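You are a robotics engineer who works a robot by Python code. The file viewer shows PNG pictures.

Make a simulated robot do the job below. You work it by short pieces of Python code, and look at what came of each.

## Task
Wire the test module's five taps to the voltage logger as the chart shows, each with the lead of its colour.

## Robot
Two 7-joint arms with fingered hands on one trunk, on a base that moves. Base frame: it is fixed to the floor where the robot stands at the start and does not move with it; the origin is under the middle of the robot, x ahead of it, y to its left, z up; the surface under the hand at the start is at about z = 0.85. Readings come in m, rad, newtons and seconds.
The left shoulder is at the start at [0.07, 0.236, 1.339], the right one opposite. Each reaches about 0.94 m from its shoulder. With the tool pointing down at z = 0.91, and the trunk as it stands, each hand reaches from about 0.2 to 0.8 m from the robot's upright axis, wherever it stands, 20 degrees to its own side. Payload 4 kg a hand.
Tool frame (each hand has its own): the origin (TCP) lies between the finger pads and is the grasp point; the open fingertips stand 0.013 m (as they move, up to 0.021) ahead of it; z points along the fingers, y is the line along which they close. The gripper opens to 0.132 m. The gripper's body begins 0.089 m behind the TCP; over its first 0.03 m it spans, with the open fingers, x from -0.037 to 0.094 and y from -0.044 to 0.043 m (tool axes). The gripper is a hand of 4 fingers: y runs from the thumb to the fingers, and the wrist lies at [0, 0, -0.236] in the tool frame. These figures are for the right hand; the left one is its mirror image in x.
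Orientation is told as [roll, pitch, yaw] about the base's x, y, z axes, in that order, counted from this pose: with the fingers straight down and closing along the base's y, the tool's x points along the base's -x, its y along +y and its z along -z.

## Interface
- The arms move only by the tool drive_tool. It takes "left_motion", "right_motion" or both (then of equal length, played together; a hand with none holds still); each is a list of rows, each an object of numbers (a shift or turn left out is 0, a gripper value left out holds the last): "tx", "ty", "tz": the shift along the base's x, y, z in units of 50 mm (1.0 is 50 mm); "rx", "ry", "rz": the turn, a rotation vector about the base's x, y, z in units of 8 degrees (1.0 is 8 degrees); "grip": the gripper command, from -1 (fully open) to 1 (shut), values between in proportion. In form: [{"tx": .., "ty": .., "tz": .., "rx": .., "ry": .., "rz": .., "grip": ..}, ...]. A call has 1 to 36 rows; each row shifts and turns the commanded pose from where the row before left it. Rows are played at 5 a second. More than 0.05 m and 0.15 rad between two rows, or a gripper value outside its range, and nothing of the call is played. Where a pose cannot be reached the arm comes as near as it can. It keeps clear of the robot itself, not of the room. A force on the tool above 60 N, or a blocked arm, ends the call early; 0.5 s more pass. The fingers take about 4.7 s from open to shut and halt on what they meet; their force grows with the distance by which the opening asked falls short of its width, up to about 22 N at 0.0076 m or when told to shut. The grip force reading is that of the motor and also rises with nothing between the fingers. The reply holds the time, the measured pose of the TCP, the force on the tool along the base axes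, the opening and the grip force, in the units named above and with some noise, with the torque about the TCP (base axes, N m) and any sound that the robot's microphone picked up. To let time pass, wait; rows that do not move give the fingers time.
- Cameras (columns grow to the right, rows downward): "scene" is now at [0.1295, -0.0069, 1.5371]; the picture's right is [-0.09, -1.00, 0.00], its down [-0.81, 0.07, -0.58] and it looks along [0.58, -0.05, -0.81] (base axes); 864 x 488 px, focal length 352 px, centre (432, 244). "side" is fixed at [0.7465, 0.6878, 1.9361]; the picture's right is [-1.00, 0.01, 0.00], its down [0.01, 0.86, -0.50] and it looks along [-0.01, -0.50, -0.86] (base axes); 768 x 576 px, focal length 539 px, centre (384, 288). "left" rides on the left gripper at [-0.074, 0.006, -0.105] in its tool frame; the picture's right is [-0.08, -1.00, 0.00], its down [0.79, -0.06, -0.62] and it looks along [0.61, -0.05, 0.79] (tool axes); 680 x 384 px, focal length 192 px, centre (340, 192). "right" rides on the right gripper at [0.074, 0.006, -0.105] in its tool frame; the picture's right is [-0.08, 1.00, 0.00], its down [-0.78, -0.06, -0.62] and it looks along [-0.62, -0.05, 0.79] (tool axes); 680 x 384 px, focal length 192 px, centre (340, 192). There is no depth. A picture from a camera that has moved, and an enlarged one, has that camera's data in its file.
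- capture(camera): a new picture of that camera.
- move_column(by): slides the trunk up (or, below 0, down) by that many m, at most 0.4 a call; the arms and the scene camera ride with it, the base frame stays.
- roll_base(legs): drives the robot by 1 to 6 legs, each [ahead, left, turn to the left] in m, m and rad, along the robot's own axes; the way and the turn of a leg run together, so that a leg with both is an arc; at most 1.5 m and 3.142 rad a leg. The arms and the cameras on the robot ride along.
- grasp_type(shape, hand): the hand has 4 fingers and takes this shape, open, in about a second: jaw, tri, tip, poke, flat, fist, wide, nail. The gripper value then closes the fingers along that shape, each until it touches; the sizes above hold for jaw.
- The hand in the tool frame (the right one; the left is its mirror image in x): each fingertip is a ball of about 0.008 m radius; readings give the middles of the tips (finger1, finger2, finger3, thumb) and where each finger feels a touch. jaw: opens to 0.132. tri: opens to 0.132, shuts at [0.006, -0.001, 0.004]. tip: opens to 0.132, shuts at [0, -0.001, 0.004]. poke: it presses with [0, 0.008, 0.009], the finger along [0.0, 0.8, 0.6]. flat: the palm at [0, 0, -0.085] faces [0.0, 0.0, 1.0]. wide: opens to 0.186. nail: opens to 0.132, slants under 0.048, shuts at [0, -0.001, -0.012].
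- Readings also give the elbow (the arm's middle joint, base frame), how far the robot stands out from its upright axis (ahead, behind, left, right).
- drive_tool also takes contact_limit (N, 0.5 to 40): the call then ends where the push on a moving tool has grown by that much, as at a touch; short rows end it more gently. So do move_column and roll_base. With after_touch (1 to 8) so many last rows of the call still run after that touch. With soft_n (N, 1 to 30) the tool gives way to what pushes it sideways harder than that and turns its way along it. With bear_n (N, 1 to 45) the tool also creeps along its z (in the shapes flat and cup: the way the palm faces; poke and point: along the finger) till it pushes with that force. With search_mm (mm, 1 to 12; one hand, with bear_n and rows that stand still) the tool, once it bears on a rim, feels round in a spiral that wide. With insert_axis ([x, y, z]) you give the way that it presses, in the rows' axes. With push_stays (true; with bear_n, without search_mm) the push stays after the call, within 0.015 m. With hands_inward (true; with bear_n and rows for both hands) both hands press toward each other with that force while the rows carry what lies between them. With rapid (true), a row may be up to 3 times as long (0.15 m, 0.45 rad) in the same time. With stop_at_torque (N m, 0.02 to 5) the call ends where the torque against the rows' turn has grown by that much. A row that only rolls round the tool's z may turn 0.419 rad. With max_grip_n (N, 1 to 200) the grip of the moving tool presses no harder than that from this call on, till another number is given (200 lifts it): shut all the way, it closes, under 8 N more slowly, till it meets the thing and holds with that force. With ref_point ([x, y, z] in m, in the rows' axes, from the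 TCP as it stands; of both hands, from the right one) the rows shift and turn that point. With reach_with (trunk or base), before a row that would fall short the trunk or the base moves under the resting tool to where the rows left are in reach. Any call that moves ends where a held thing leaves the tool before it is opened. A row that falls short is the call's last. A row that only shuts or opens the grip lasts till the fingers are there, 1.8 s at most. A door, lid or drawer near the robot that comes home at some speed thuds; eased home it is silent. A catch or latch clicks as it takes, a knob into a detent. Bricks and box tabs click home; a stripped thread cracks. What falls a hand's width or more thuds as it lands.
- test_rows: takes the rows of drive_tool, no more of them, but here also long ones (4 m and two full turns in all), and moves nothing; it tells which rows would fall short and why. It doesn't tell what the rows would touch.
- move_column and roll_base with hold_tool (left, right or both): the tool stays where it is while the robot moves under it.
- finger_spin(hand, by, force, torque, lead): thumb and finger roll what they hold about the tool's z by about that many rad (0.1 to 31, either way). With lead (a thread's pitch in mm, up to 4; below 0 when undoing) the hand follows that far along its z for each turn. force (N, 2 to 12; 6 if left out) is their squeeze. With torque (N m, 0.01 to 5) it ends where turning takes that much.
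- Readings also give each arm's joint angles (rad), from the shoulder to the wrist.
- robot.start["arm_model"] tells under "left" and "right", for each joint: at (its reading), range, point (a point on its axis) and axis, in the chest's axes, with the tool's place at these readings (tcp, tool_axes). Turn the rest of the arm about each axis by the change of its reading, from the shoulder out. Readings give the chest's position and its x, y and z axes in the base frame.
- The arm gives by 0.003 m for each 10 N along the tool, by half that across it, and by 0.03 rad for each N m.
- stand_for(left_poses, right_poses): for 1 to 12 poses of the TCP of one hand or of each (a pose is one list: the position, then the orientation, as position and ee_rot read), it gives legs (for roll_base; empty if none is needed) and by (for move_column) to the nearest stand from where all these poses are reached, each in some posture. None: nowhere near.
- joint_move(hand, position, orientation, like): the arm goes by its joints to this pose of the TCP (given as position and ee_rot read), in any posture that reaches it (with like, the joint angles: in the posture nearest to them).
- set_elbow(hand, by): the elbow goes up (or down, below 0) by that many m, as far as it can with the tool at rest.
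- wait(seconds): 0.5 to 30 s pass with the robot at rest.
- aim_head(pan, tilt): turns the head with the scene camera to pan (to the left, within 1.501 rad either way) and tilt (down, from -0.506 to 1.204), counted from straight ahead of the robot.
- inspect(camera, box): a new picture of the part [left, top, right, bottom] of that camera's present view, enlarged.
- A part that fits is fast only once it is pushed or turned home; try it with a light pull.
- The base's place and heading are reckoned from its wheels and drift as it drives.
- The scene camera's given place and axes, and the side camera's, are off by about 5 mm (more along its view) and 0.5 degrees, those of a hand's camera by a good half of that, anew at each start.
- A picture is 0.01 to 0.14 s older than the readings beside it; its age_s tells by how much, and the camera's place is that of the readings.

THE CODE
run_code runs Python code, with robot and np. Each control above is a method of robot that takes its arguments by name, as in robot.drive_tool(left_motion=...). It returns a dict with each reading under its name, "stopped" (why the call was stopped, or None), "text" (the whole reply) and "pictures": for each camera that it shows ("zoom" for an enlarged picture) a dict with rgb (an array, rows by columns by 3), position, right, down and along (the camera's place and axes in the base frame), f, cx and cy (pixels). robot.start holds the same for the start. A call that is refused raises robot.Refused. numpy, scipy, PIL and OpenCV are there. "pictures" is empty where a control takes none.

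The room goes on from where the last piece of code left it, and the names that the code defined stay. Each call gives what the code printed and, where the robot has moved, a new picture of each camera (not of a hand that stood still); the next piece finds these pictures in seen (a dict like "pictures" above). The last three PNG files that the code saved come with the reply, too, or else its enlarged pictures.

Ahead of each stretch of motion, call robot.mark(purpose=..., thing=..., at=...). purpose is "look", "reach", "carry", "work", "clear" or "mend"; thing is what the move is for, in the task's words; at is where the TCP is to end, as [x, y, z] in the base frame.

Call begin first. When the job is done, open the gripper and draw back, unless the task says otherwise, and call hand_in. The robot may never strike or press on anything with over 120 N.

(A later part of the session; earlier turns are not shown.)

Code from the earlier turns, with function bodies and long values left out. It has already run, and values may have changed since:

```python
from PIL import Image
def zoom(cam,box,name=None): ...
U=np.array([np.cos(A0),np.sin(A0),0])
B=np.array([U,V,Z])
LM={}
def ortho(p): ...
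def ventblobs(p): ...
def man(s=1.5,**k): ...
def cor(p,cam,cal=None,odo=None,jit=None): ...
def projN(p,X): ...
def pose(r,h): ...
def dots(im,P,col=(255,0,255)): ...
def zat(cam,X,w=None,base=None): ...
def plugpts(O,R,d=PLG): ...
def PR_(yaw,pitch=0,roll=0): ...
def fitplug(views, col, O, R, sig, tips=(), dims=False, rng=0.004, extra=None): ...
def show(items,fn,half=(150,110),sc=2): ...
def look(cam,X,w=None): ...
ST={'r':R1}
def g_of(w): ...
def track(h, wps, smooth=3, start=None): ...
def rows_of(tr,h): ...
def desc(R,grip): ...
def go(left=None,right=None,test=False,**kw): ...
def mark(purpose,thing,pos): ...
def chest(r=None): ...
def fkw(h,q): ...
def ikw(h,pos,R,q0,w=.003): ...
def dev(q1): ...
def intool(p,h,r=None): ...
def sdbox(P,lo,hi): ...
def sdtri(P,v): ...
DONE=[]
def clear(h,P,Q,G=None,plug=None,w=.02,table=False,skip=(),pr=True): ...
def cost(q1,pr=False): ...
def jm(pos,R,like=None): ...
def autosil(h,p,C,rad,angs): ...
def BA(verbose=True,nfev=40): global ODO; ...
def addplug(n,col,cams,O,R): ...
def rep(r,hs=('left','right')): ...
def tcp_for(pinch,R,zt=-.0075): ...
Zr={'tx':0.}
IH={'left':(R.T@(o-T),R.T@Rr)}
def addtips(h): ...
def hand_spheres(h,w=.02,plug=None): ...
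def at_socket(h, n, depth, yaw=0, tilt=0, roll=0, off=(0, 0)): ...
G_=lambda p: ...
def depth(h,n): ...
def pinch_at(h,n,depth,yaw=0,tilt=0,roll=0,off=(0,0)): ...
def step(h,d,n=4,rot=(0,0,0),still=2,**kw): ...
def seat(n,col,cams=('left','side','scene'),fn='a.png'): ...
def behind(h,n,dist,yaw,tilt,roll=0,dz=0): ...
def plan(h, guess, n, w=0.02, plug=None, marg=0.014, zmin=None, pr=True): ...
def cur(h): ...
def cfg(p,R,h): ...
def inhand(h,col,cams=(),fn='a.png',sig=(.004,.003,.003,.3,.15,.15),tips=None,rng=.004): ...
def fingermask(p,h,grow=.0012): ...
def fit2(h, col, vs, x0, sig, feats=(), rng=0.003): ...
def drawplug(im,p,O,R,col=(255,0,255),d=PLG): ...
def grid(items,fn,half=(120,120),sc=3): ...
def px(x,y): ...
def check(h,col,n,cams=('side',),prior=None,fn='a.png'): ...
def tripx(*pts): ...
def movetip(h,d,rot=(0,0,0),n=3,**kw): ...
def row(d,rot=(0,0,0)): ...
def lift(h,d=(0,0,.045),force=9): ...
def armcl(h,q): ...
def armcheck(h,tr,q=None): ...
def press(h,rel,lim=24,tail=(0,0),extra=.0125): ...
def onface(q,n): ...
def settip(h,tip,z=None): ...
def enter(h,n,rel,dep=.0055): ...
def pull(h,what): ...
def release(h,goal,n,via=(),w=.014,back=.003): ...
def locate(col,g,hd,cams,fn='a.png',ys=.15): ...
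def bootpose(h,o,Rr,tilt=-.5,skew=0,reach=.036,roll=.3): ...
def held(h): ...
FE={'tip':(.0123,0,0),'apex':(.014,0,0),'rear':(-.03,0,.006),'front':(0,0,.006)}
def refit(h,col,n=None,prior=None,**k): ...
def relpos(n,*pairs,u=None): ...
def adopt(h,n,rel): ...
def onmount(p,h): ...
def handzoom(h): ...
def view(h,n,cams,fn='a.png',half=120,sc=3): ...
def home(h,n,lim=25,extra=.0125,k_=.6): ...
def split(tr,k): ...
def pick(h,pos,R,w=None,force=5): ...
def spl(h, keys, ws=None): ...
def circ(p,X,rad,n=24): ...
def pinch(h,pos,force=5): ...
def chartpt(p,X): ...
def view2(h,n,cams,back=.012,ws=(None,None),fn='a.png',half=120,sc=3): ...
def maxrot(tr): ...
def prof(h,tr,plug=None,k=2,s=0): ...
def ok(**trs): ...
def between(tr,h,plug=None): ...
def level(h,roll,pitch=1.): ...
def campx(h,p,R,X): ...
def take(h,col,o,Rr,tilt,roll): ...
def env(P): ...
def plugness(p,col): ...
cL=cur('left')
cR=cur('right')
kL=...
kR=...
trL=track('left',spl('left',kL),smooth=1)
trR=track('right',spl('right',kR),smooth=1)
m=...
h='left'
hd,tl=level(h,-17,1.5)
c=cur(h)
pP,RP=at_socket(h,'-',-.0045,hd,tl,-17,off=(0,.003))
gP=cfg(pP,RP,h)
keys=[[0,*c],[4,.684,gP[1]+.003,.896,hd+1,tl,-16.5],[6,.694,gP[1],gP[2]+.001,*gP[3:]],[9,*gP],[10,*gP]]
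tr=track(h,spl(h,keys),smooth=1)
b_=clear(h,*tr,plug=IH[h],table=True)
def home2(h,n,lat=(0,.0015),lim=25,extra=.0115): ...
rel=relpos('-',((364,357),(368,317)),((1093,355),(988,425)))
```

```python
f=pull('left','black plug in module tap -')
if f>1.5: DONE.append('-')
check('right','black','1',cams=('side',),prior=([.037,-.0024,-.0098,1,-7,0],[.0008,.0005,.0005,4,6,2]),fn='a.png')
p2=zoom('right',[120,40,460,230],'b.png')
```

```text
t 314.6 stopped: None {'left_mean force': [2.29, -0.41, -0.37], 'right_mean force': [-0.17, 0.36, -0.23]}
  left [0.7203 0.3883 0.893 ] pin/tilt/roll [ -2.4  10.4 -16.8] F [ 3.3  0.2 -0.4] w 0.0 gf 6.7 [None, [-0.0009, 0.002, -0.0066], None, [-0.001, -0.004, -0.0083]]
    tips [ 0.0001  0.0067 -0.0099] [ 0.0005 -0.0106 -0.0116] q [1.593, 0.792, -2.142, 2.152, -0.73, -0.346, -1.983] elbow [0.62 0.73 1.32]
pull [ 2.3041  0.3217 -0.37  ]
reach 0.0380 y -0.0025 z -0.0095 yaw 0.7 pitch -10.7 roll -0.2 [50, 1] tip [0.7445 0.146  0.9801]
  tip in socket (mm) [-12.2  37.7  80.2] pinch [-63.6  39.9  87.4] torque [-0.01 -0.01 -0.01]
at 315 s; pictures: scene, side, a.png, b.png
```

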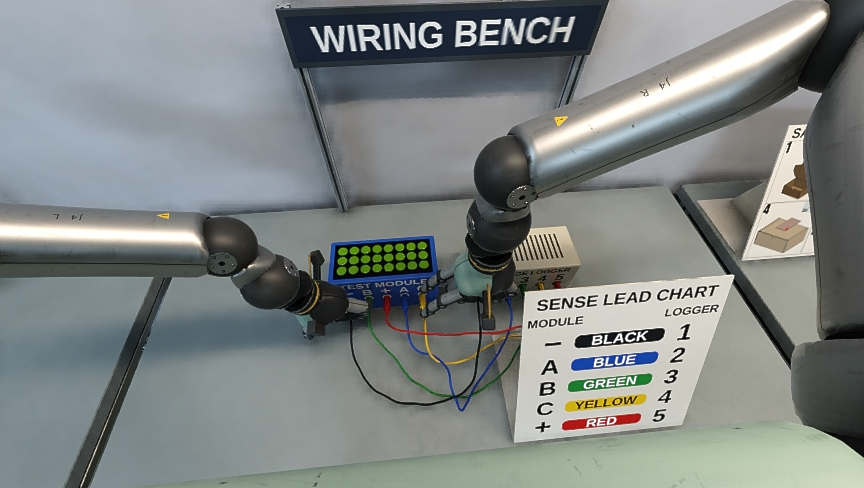

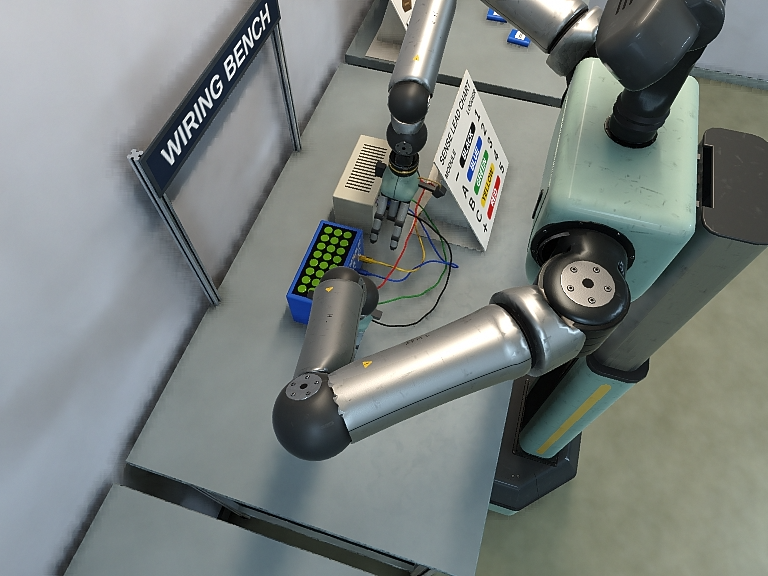

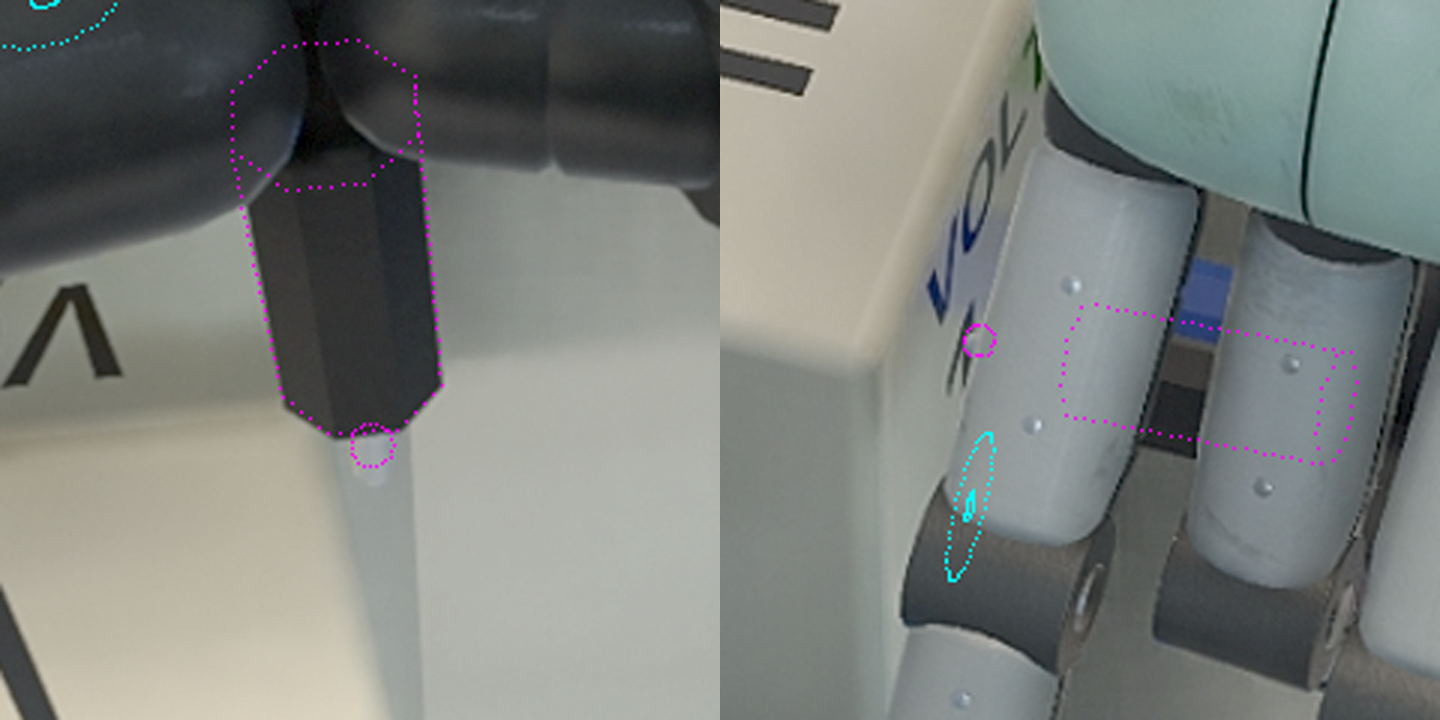

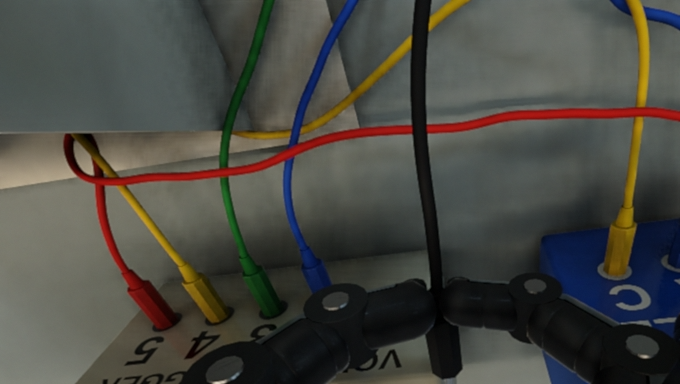

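```python
print(FE)
ST['vs']=ST['vs'][:1]
refit('right','black','1',prior=([.0365,-.0022,-.0098,1,-5,0],[.001,.0005,.0006,4,6,2]),tip=(372,464),rear=(328,148))
h='right';hd,tl=level(h,-17,.5);print(hd,tl)
c=cur(h);pP,RP=at_socket(h,'1',-.005,hd,tl,-17,off=(0,.001));gP=cfg(pP,RP,h);print(c,gP)
keys=[[0,*c],[5,*c],[10,.695,.13,.94,-2.5,(c[4]+tl)/2,-9],[14,.697,gP[1]+.004,.903,hd,tl,-16],[17,.699,gP[1],gP[2]+.0005,*gP[3:]],[19,*gP],[20,*gP]]
trR=track(h,spl(h,keys),smooth=1);bR=clear(h,*trR,plug=IH[h],table=True);armcheck(h,trR)
h='left';c=cur(h);T,R=pose(ST['r'],h);up=np.array(c[:3])+[-.003,0,0]-B@R[:,2]*.018
wp=spl(h,[[0,*up,*c[3:]],[4,.705,.42,.95,0,9,-14],[10,.675,.50,.995,4,4,-6],[16,.66,.545,1.005,6,2,-3]],([0,3,16],[.014,.018,.08]))
trL=track(h,[(c[:3],R,.014,1),(up,R,None,3)]+wp,smooth=1);clear(h,*trL,table=True);qL=armcheck(h,trL)
pts=fkw('left',qL)[2];W=np.vstack([np.linspace(pts[i],pts[i+1],10) for i in (2,3,4)]);a=B@LM['1'];d=B@seen['side']['position']-a;d/=np.linalg.norm(d)
print('side ray clearance',np.linalg.norm(np.cross(W-a,d),axis=1).min());ok(left=trL,right=trR)
```

```text
{'tip': (0.0123, 0, 0), 'apex': (0.014, 0, 0), 'rear': (-0.03, 0, 0.006), 'front': (0, 0, 0.006)}
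reach 0.0354 y -0.0023 z -0.0083 yaw 0.7 pitch -5.8 roll -4.1 [51] tip [0.7424 0.1461 0.9835]
  tip in socket (mm) [-14.3  37.9  83.6] pinch [-63.6  40.1  86.2] torque [-0.01 -0.01 -0.01]
-0.8533027418454601 6.52314635755229
[np.float64(0.6936210639646799), np.float64(0.15064633956557097), np.float64(0.9778), np.float64(-3.2), np.float64(2.8), np.float64(0.2)] [np.float64(0.7031711764131136), np.float64(0.10805766933943117), np.float64(0.8919117743421521), np.float64(-0.9), np.float64(6.5), np.float64(-17.0)]
right clear {'module': (0.0268, 'idle', 9), 'logger': (0.0053, 'pin', 19), 'board': (0.0169, 'palm', 0), 'plug2': (0.0081, 'thumb', 20), 'table': (0.0061, 'idle', 19)}
arm clearance 0.033 ik err 0.000 [ 1.75  0.18 -2.29  2.02 -1.18 -0.17  1.78] elbow [ 0.7066 -0.0102  1.3739]
left clear {'module': (0.0225, 'palm', 0), 'plugB': (0.0078, 'thumb', 1), 'plug-': (0.0033, 'finger', 0), 'table': (0.0119, 'idle', 0)}
arm clearance 0.127 ik err 0.000 [ 2.01  1.13 -2.16  2.39 -1.25 -0.03 -1.83] elbow [0.5237 0.8028 1.3915]
side ray clearance 0.11148784551527749
20 every row is in reach
at 315 s; pictures: scene, side, a.png
```

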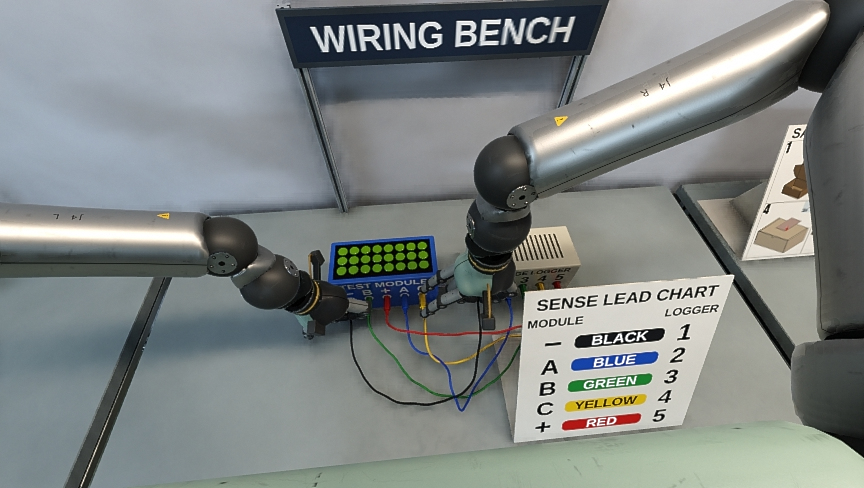

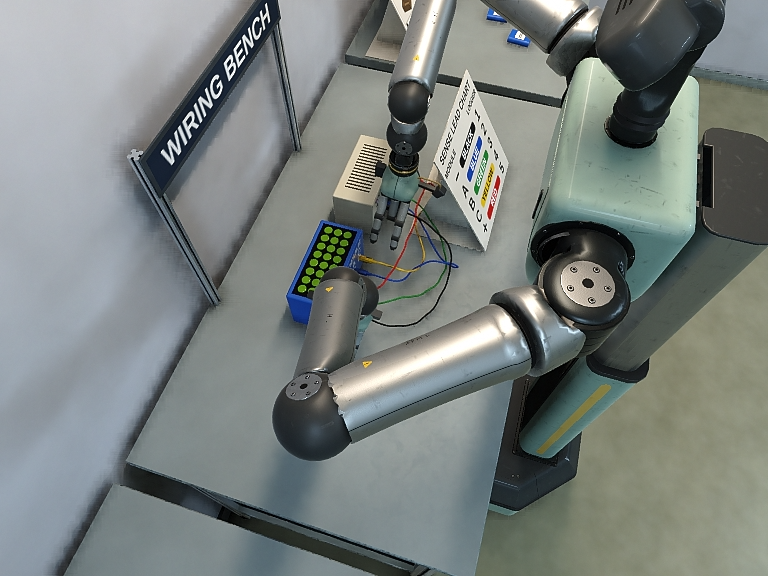

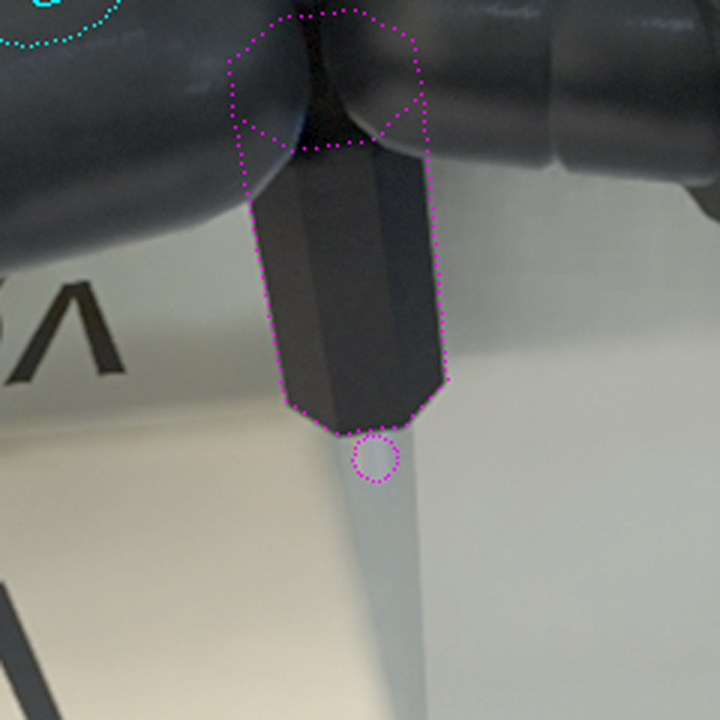

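```python
mark('carry','black plug to logger socket 1',pP)
r=go(left=trL,right=trR)
h='right';view2(h,'1',('right','side'),back=.004,half=60,sc=6)
p2=look('side',LM['1']-U*.02);Image.fromarray(p2['rgb']).save('b.png')
```

```text
t 319.7 stopped: None {}
  left [0.656  0.5447 1.0043] pin/tilt/roll [ 5.7  1.8 -3.4] F [ 0.3  0.2 -0.4] w 0.0902 gf 0.1 None
    tips [0.0001 0.0441 0.004 ] [-0.0001 -0.0468  0.0032] q [1.993, 1.148, -2.133, 2.405, -1.265, -0.03, -1.838] elbow [0.52 0.81 1.39]
  right [0.7025 0.1087 0.8907] pin/tilt/roll [ -0.5   6.4 -17.4] F [ 0.3  0.3 -0.3] w 0.0002 gf 5.5 [None, [-0.0011, 0.002, -0.0076], None, [-0.0012, -0.0033, -0.0094]]
    tips [-0.0004  0.0064 -0.0098] [ 0.0004 -0.0108 -0.0118] q [1.742, 0.175, -2.293, 2.023, -1.19, -0.18, 1.784] elbow [ 0.71 -0.01  1.37]
  tip in socket (mm) [-5.7  1.  -0.3] pinch [-55.1   0.7  -0.6] torque [-0.01  0.03  0.02]
at 320 s; pictures: scene, right, left, side, a.png, b.png
```

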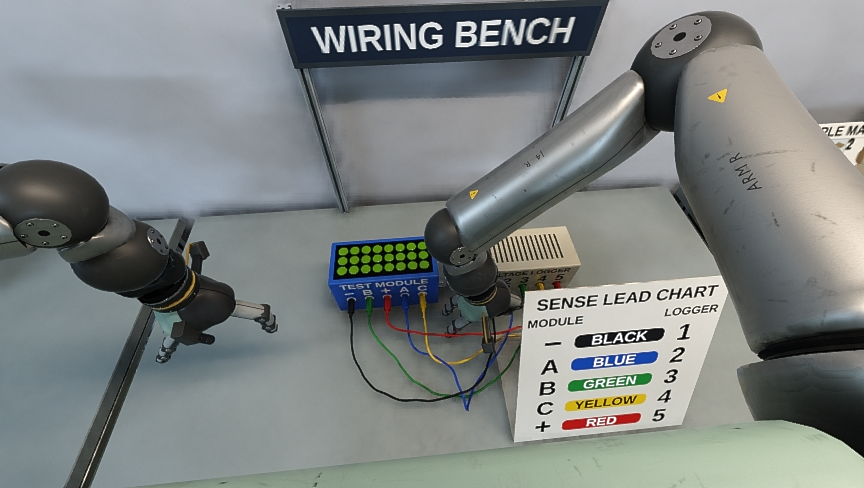

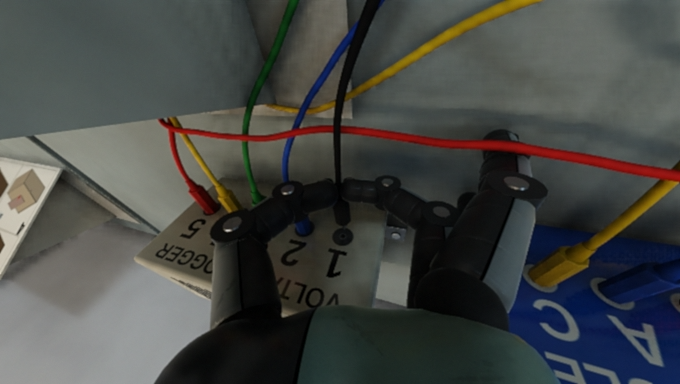

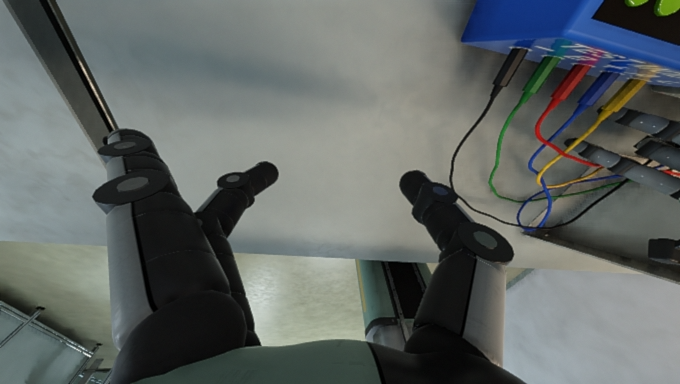

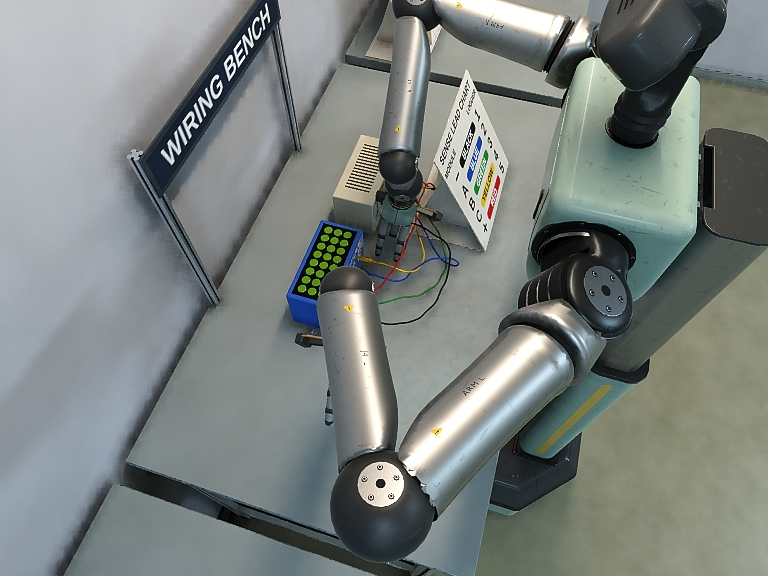

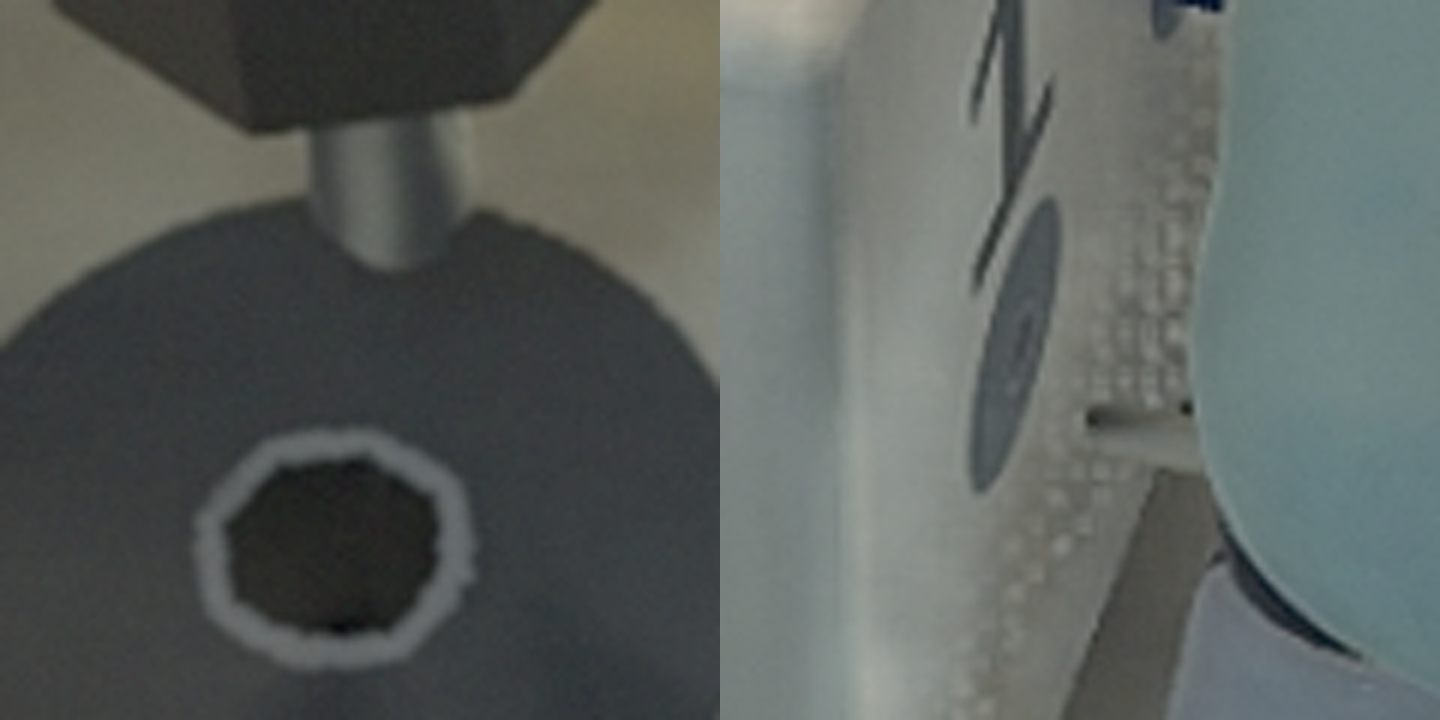

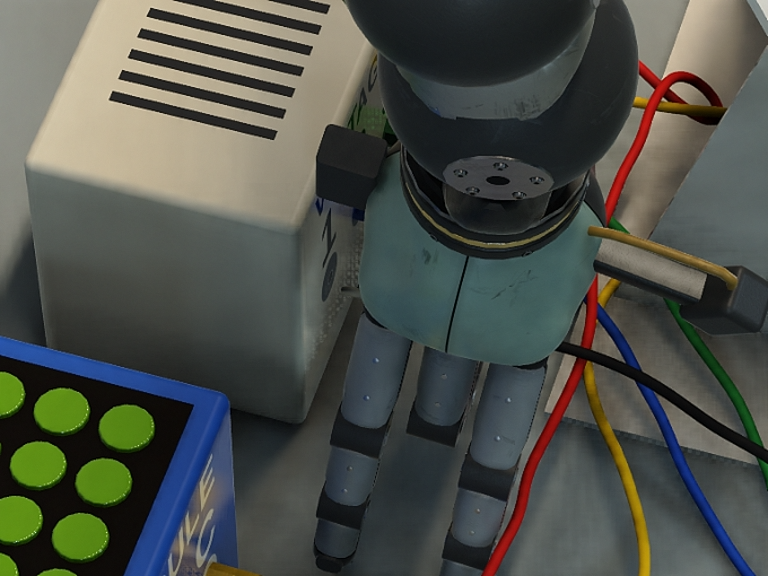

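```python
rel=relpos('1',((396,243),(335,548)),((1084,427),(1020,346)));adopt(h,'1',rel)
if np.abs(rel).max()<.008:
    r=movetip(h,np.array([-.0022,0,0])-rel*[1,.75,.75],n=3,still=1,contact_limit=3)
    view2(h,'1',('right','side'),back=.003,half=60,sc=6)
```

```text
tip from socket (mm) [-4.1  0.5 -5.1] [0.0003, 0.0003]
plug heading/pitch [-0.2772 -5.0482] [-0.0364 -0.0012 -0.0011]
t 321.0 stopped: None {}
  right [0.7066 0.1081 0.8959] pin/tilt/roll [ -0.5   6.4 -17.4] F [0.7 0.2 0.3] w 0.0002 gf 5.0 [None, [-0.0007, 0.0016, -0.0083], None, [-0.0005, -0.0038, -0.0085]]
    tips [-0.0004  0.0064 -0.0098] [ 0.0004 -0.0108 -0.0118] q [1.751, 0.18, -2.288, 2.023, -1.194, -0.171, 1.777] elbow [ 0.71 -0.01  1.37]
  tip in socket (mm) [-0.  -0.2  0.1] pinch [-51.    0.1   4.6] torque [-0.01 -0.    0.02]
at 321 s; pictures: scene, right, left, side, a.png
```

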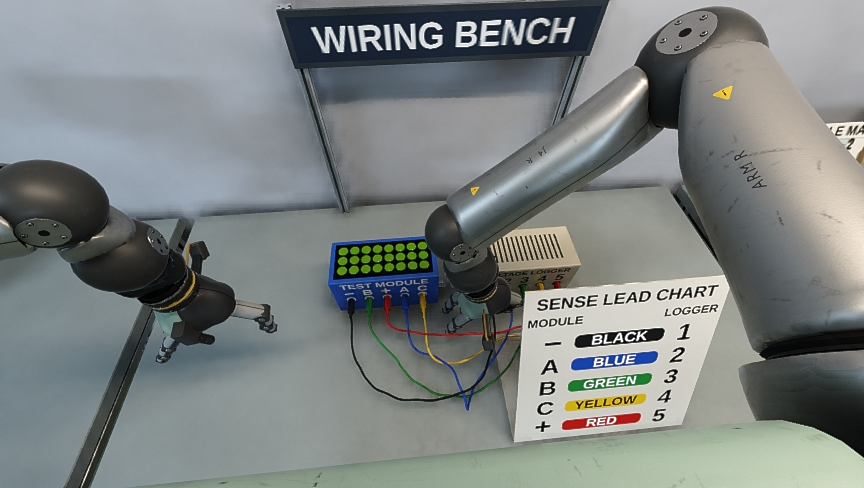

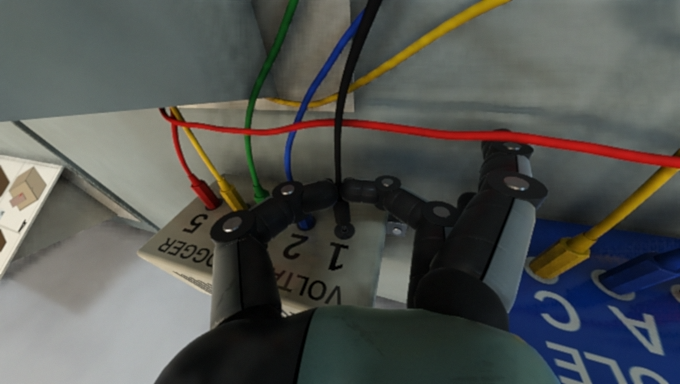

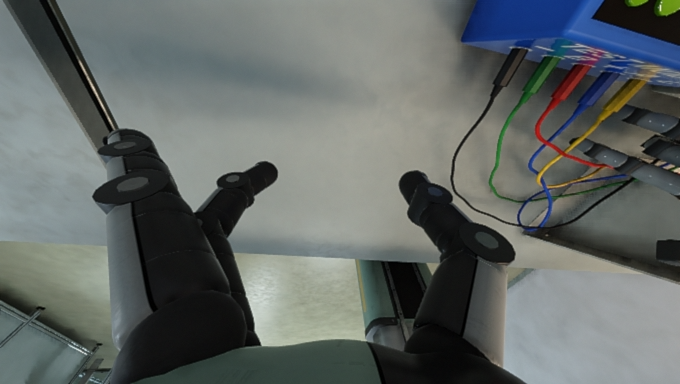

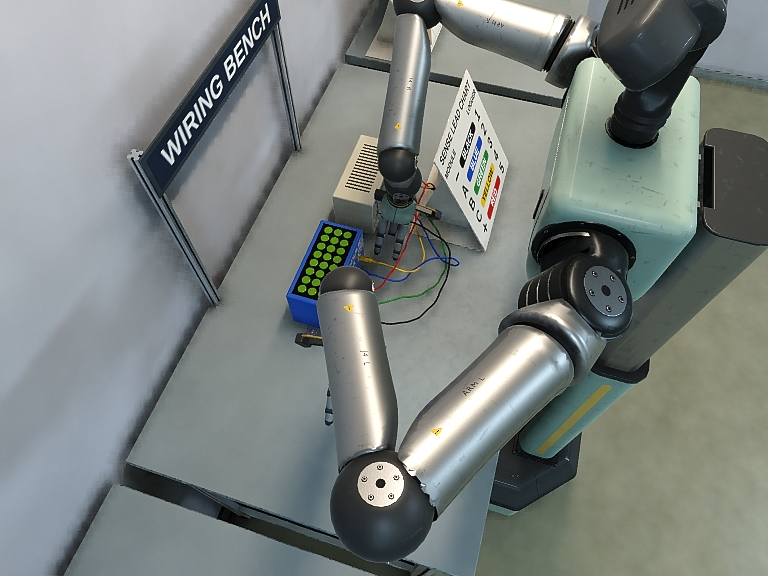

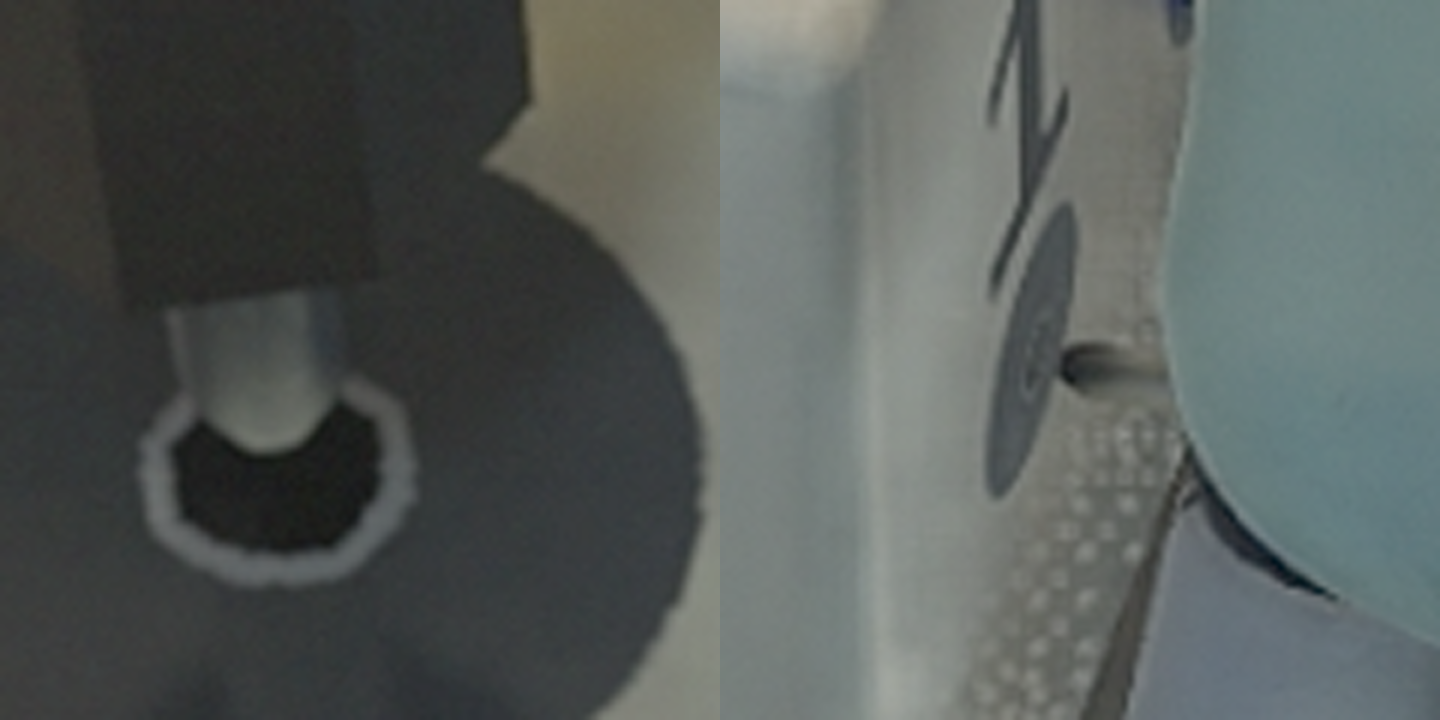

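```python
rel=relpos('1',((266,427),(278,472)),((1058,364),(1037,352)));adopt(h,'1',rel)
mark('work','black plug into logger socket 1',B@pose(ST['r'],h)[0]+[.015,0,0])
d=enter(h,'1',rel*[1,.6,.6])
if d[0]>.0025:
    r=home2(h,'1',(-.0003,-.0022))
view2(h,'1',('right','side'),back=.008,half=120,sc=3)
```

```text
tip from socket (mm) [-1.3 -0.1 -0.4] [0.0002, 0.0002]
plug heading/pitch [-0.1406 -5.6499] [-0.0352 -0.0011 -0.001 ]
t 322.3 stopped: None {}
  right [0.7104 0.1084 0.8949] pin/tilt/roll [ -0.5   6.4 -17.4] F [-2.1  0.6 -0.2] w 0.0002 gf 4.6 [None, [-0.0014, 0.0023, -0.009], None, [-0.0009, -0.0041, -0.0094]]
    tips [-0.0004  0.0064 -0.0098] [ 0.0004 -0.0108 -0.0118] q [1.752, 0.183, -2.288, 2.009, -1.192, -0.164, 1.758] elbow [ 0.7  -0.01  1.38]
  tip in socket (mm) [ 2.5  0.2 -1.4] pinch [-47.2   0.4   3.6] torque [ 0.02 -0.02  0.  ]
  tip in socket (mm) [ 2.5  0.2 -1.4] pinch [-47.2   0.4   3.6] torque [ 0.02 -0.02  0.  ]
at 322 s; pictures: scene, right, side, a.png
```

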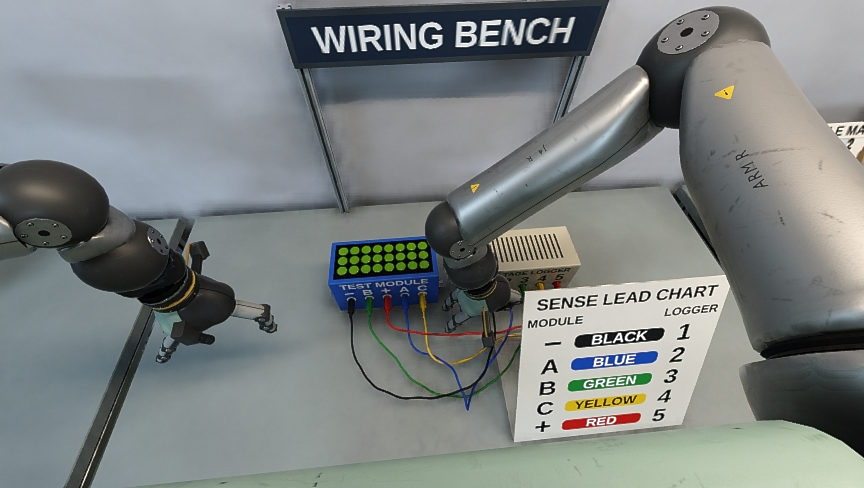

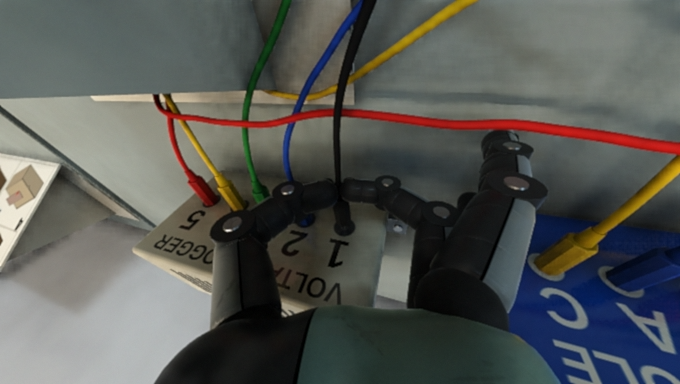

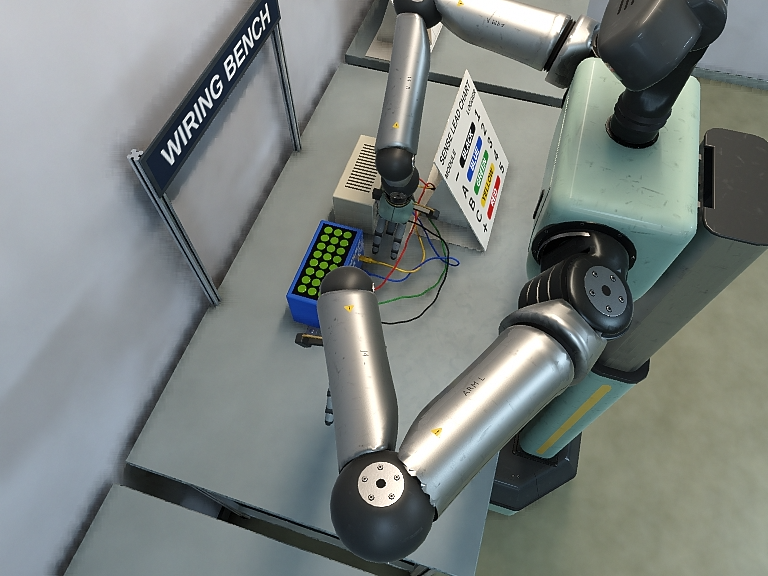

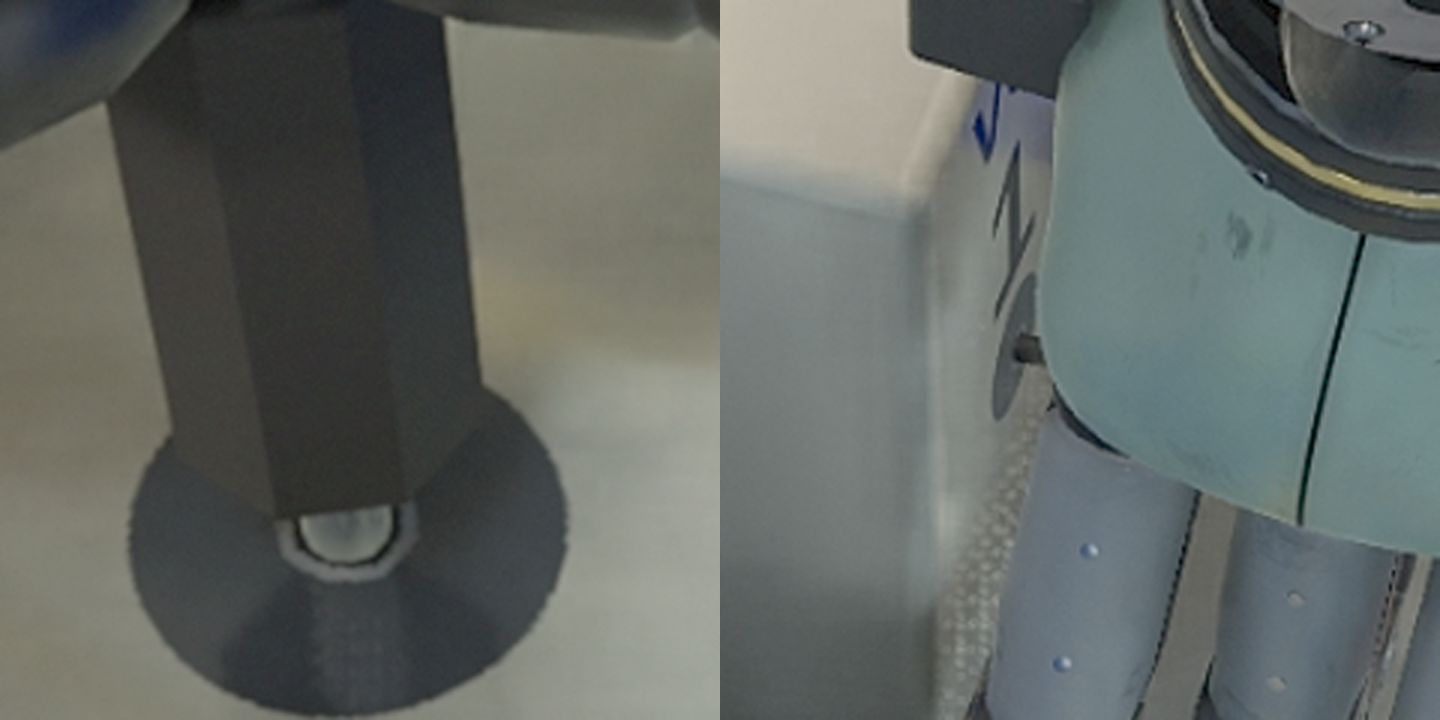

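```python
r=home2(h,'1',(-.0003,-.0016),extra=.0105)
view2(h,'1',('right','side'),back=.008,half=120,sc=3)
```

```text
t 325.4 stopped: None {'left_mean force': [-0.23, -0.15, 0.22], 'right_mean force': [-21.17, 5.97, 1.05], 'heard': 'snap'}
  right [0.7215 0.1078 0.8919] pin/tilt/roll [ -0.5   5.9 -17.3] F [-22.1  -0.9   1.6] w 0.0002 gf 5.2 [None, [-0.0009, 0.0017, -0.0078], None, [-0.0051, -0.0054, -0.0055]]
    tips [-0.0004  0.0064 -0.0098] [ 0.0004 -0.0107 -0.0129] q [1.751, 0.182, -2.3, 1.951, -1.171, -0.138, 1.703] elbow [ 0.71 -0.01  1.38]
  tip in socket (mm) [13.6 -0.4 -4.8] pinch [-36.   -0.2   0.6] torque [-0.01 -0.13 -0.07]
  tip in socket (mm) [13.6 -0.4 -4.8] pinch [-36.   -0.2   0.6] torque [-0.01 -0.13 -0.07]
at 325 s; pictures: scene, right, side, a.png
```

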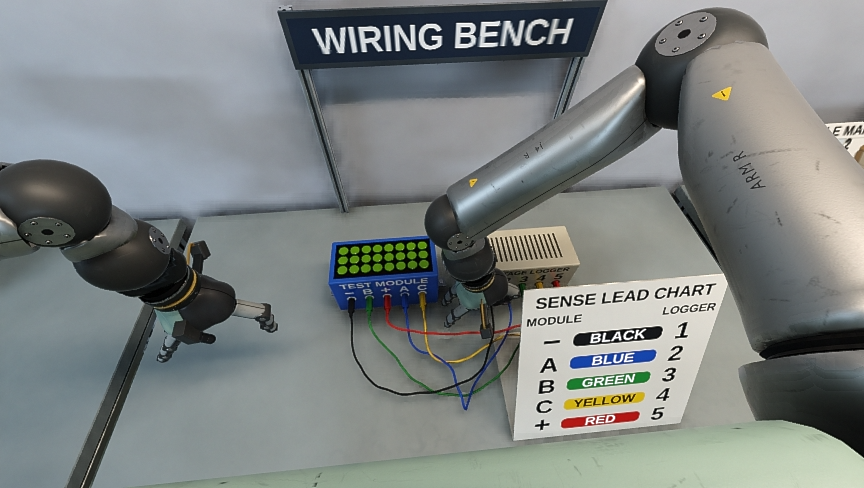

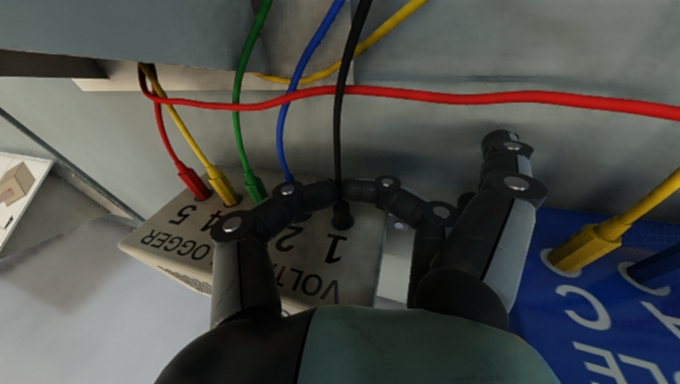

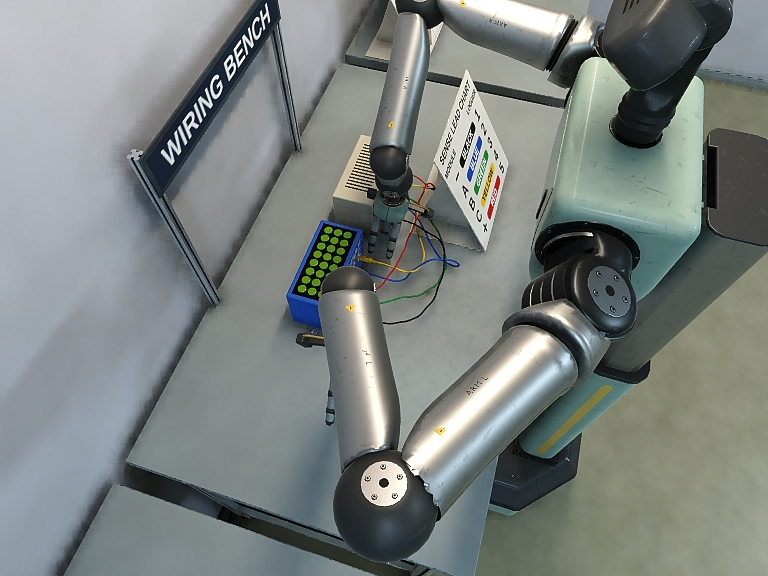

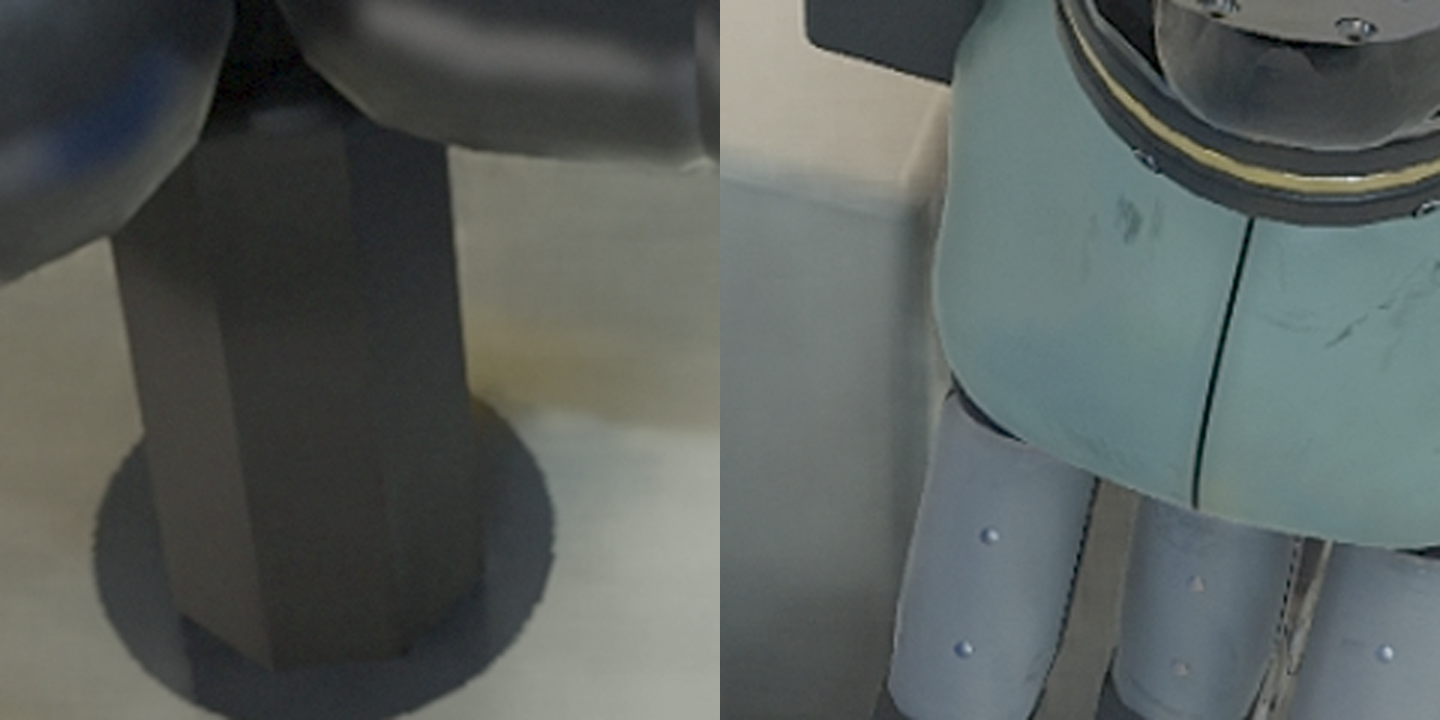

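```python
f=pull('right','black plug in logger socket 1')
if f>1.5:
    DONE.append('1')
    c=cur(h);T,R=pose(ST['r'],h);up=np.array(c[:3])+[-.004,0,0]-B@R[:,2]*.018
    wp=spl(h,[[0,*up,*c[3:]],[4,.710,.13,.96,-1,5,-13],[9,.715,.16,1.04,-2,3,-6],[15,.725,.172,1.10,-2,1,-1]],([0,3,15],[.014,.018,.08]))
    tr=track(h,[(c[:3],R,.014,1),(up,R,None,3)]+wp,smooth=1);b_=clear(h,*tr,table=True);armcheck(h,tr)
    if min(v[0] for k,v in b_.items() if k!='plug1')>.002 and b_['board'][0]>.015 and ok(right=tr):
        mark('clear','black plug in logger socket 1',wp[-1][0])
        r=go(right=tr)
```

```text
t 327.1 stopped: None {'left_mean force': [0.4, 0.13, -0.11], 'right_mean force': [3.16, -1.33, 0.02]}
  right [0.7185 0.1086 0.8933] pin/tilt/roll [ -0.8   6.7 -17.3] F [ 3.9 -0.8  0.4] w 0.0002 gf 10.3 [None, [-0.0021, 0.0009, -0.0063], None, [-0.0029, -0.0037, -0.0057]]
    tips [-0.0004  0.0064 -0.0098] [ 0.0001 -0.0109 -0.012 ] q [1.751, 0.182, -2.293, 1.983, -1.185, -0.161, 1.738] elbow [ 0.71 -0.01  1.38]
pull [ 3.4168 -0.2824  0.02  ]
right clear {'module': (0.0069, 'idle', 1), 'logger': (0.0209, 'palm', 1), 'plug2': (0.0088, 'thumb', 1), 'plugC': (0.0112, 'idle', 5), 'plug1': (0.0035, 'thumb', 0), 'table': (0.0129, 'idle', 1)}
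arm clearance 0.046 ik err 0.000 [ 2.11  0.43 -1.96  2.1  -1.22  0.34  1.67] elbow [ 0.6485 -0.0888  1.4954]
19 every row is in reach
t 332.6 stopped: None {}
  right [0.7233 0.1715 1.0993] pin/tilt/roll [-1.7  1.  -0.5] F [ 0.2 -0.3  0. ] w 0.0803 gf 0.0 None
    tips [0.     0.0479 0.0057] [ 0.     -0.0505  0.0034] q [2.119, 0.442, -1.951, 2.124, -1.211, 0.332, 1.681] elbow [ 0.65 -0.1   1.5 ]
at 333 s; pictures: scene, right, side
```

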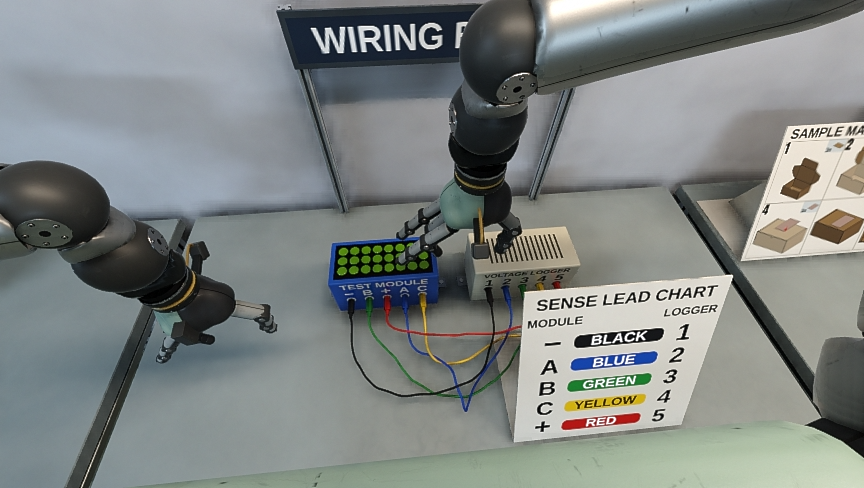

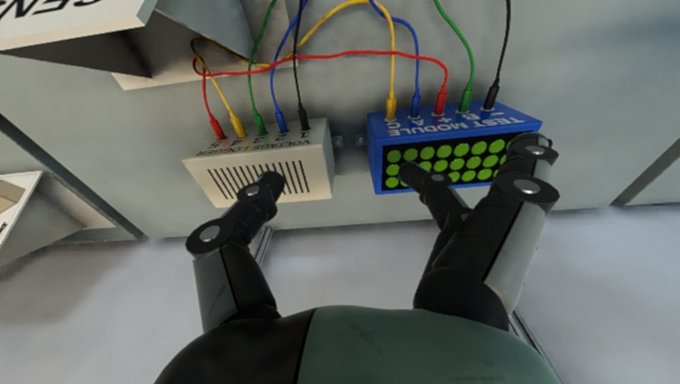

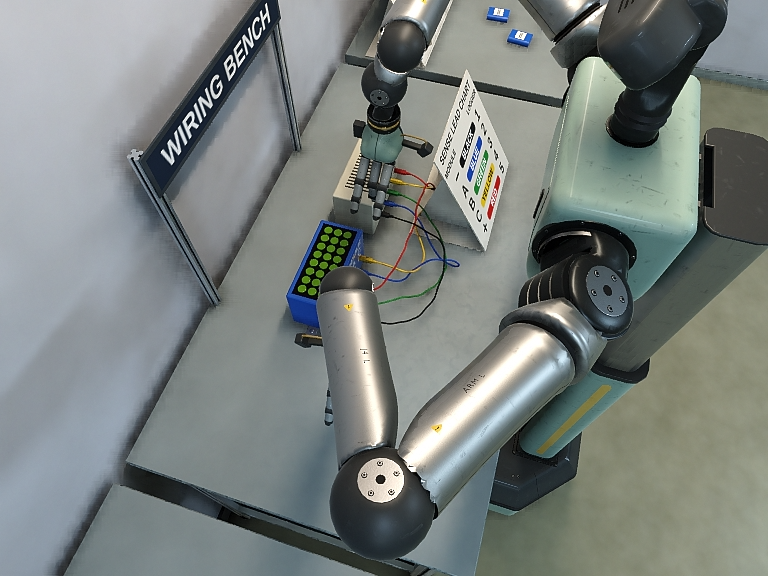

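```python
a1=zoom('right',[195,85,325,158])['rgb'];a2=zoom('right',[375,65,515,144])['rgb']
Image.fromarray(np.vstack([a1,a2])).resize((1190,1344)).save('a.png')
b1=zoom('scene',[335,270,440,329])['rgb'];b2=zoom('scene',[475,260,575,316])['rgb']
Image.fromarray(np.vstack([b1,b2])).save('b.png')
p2=zoom('scene',[320,225,740,455],'c.png')
```

```text
at 333 s; pictures: a.png, b.png, c.png
```

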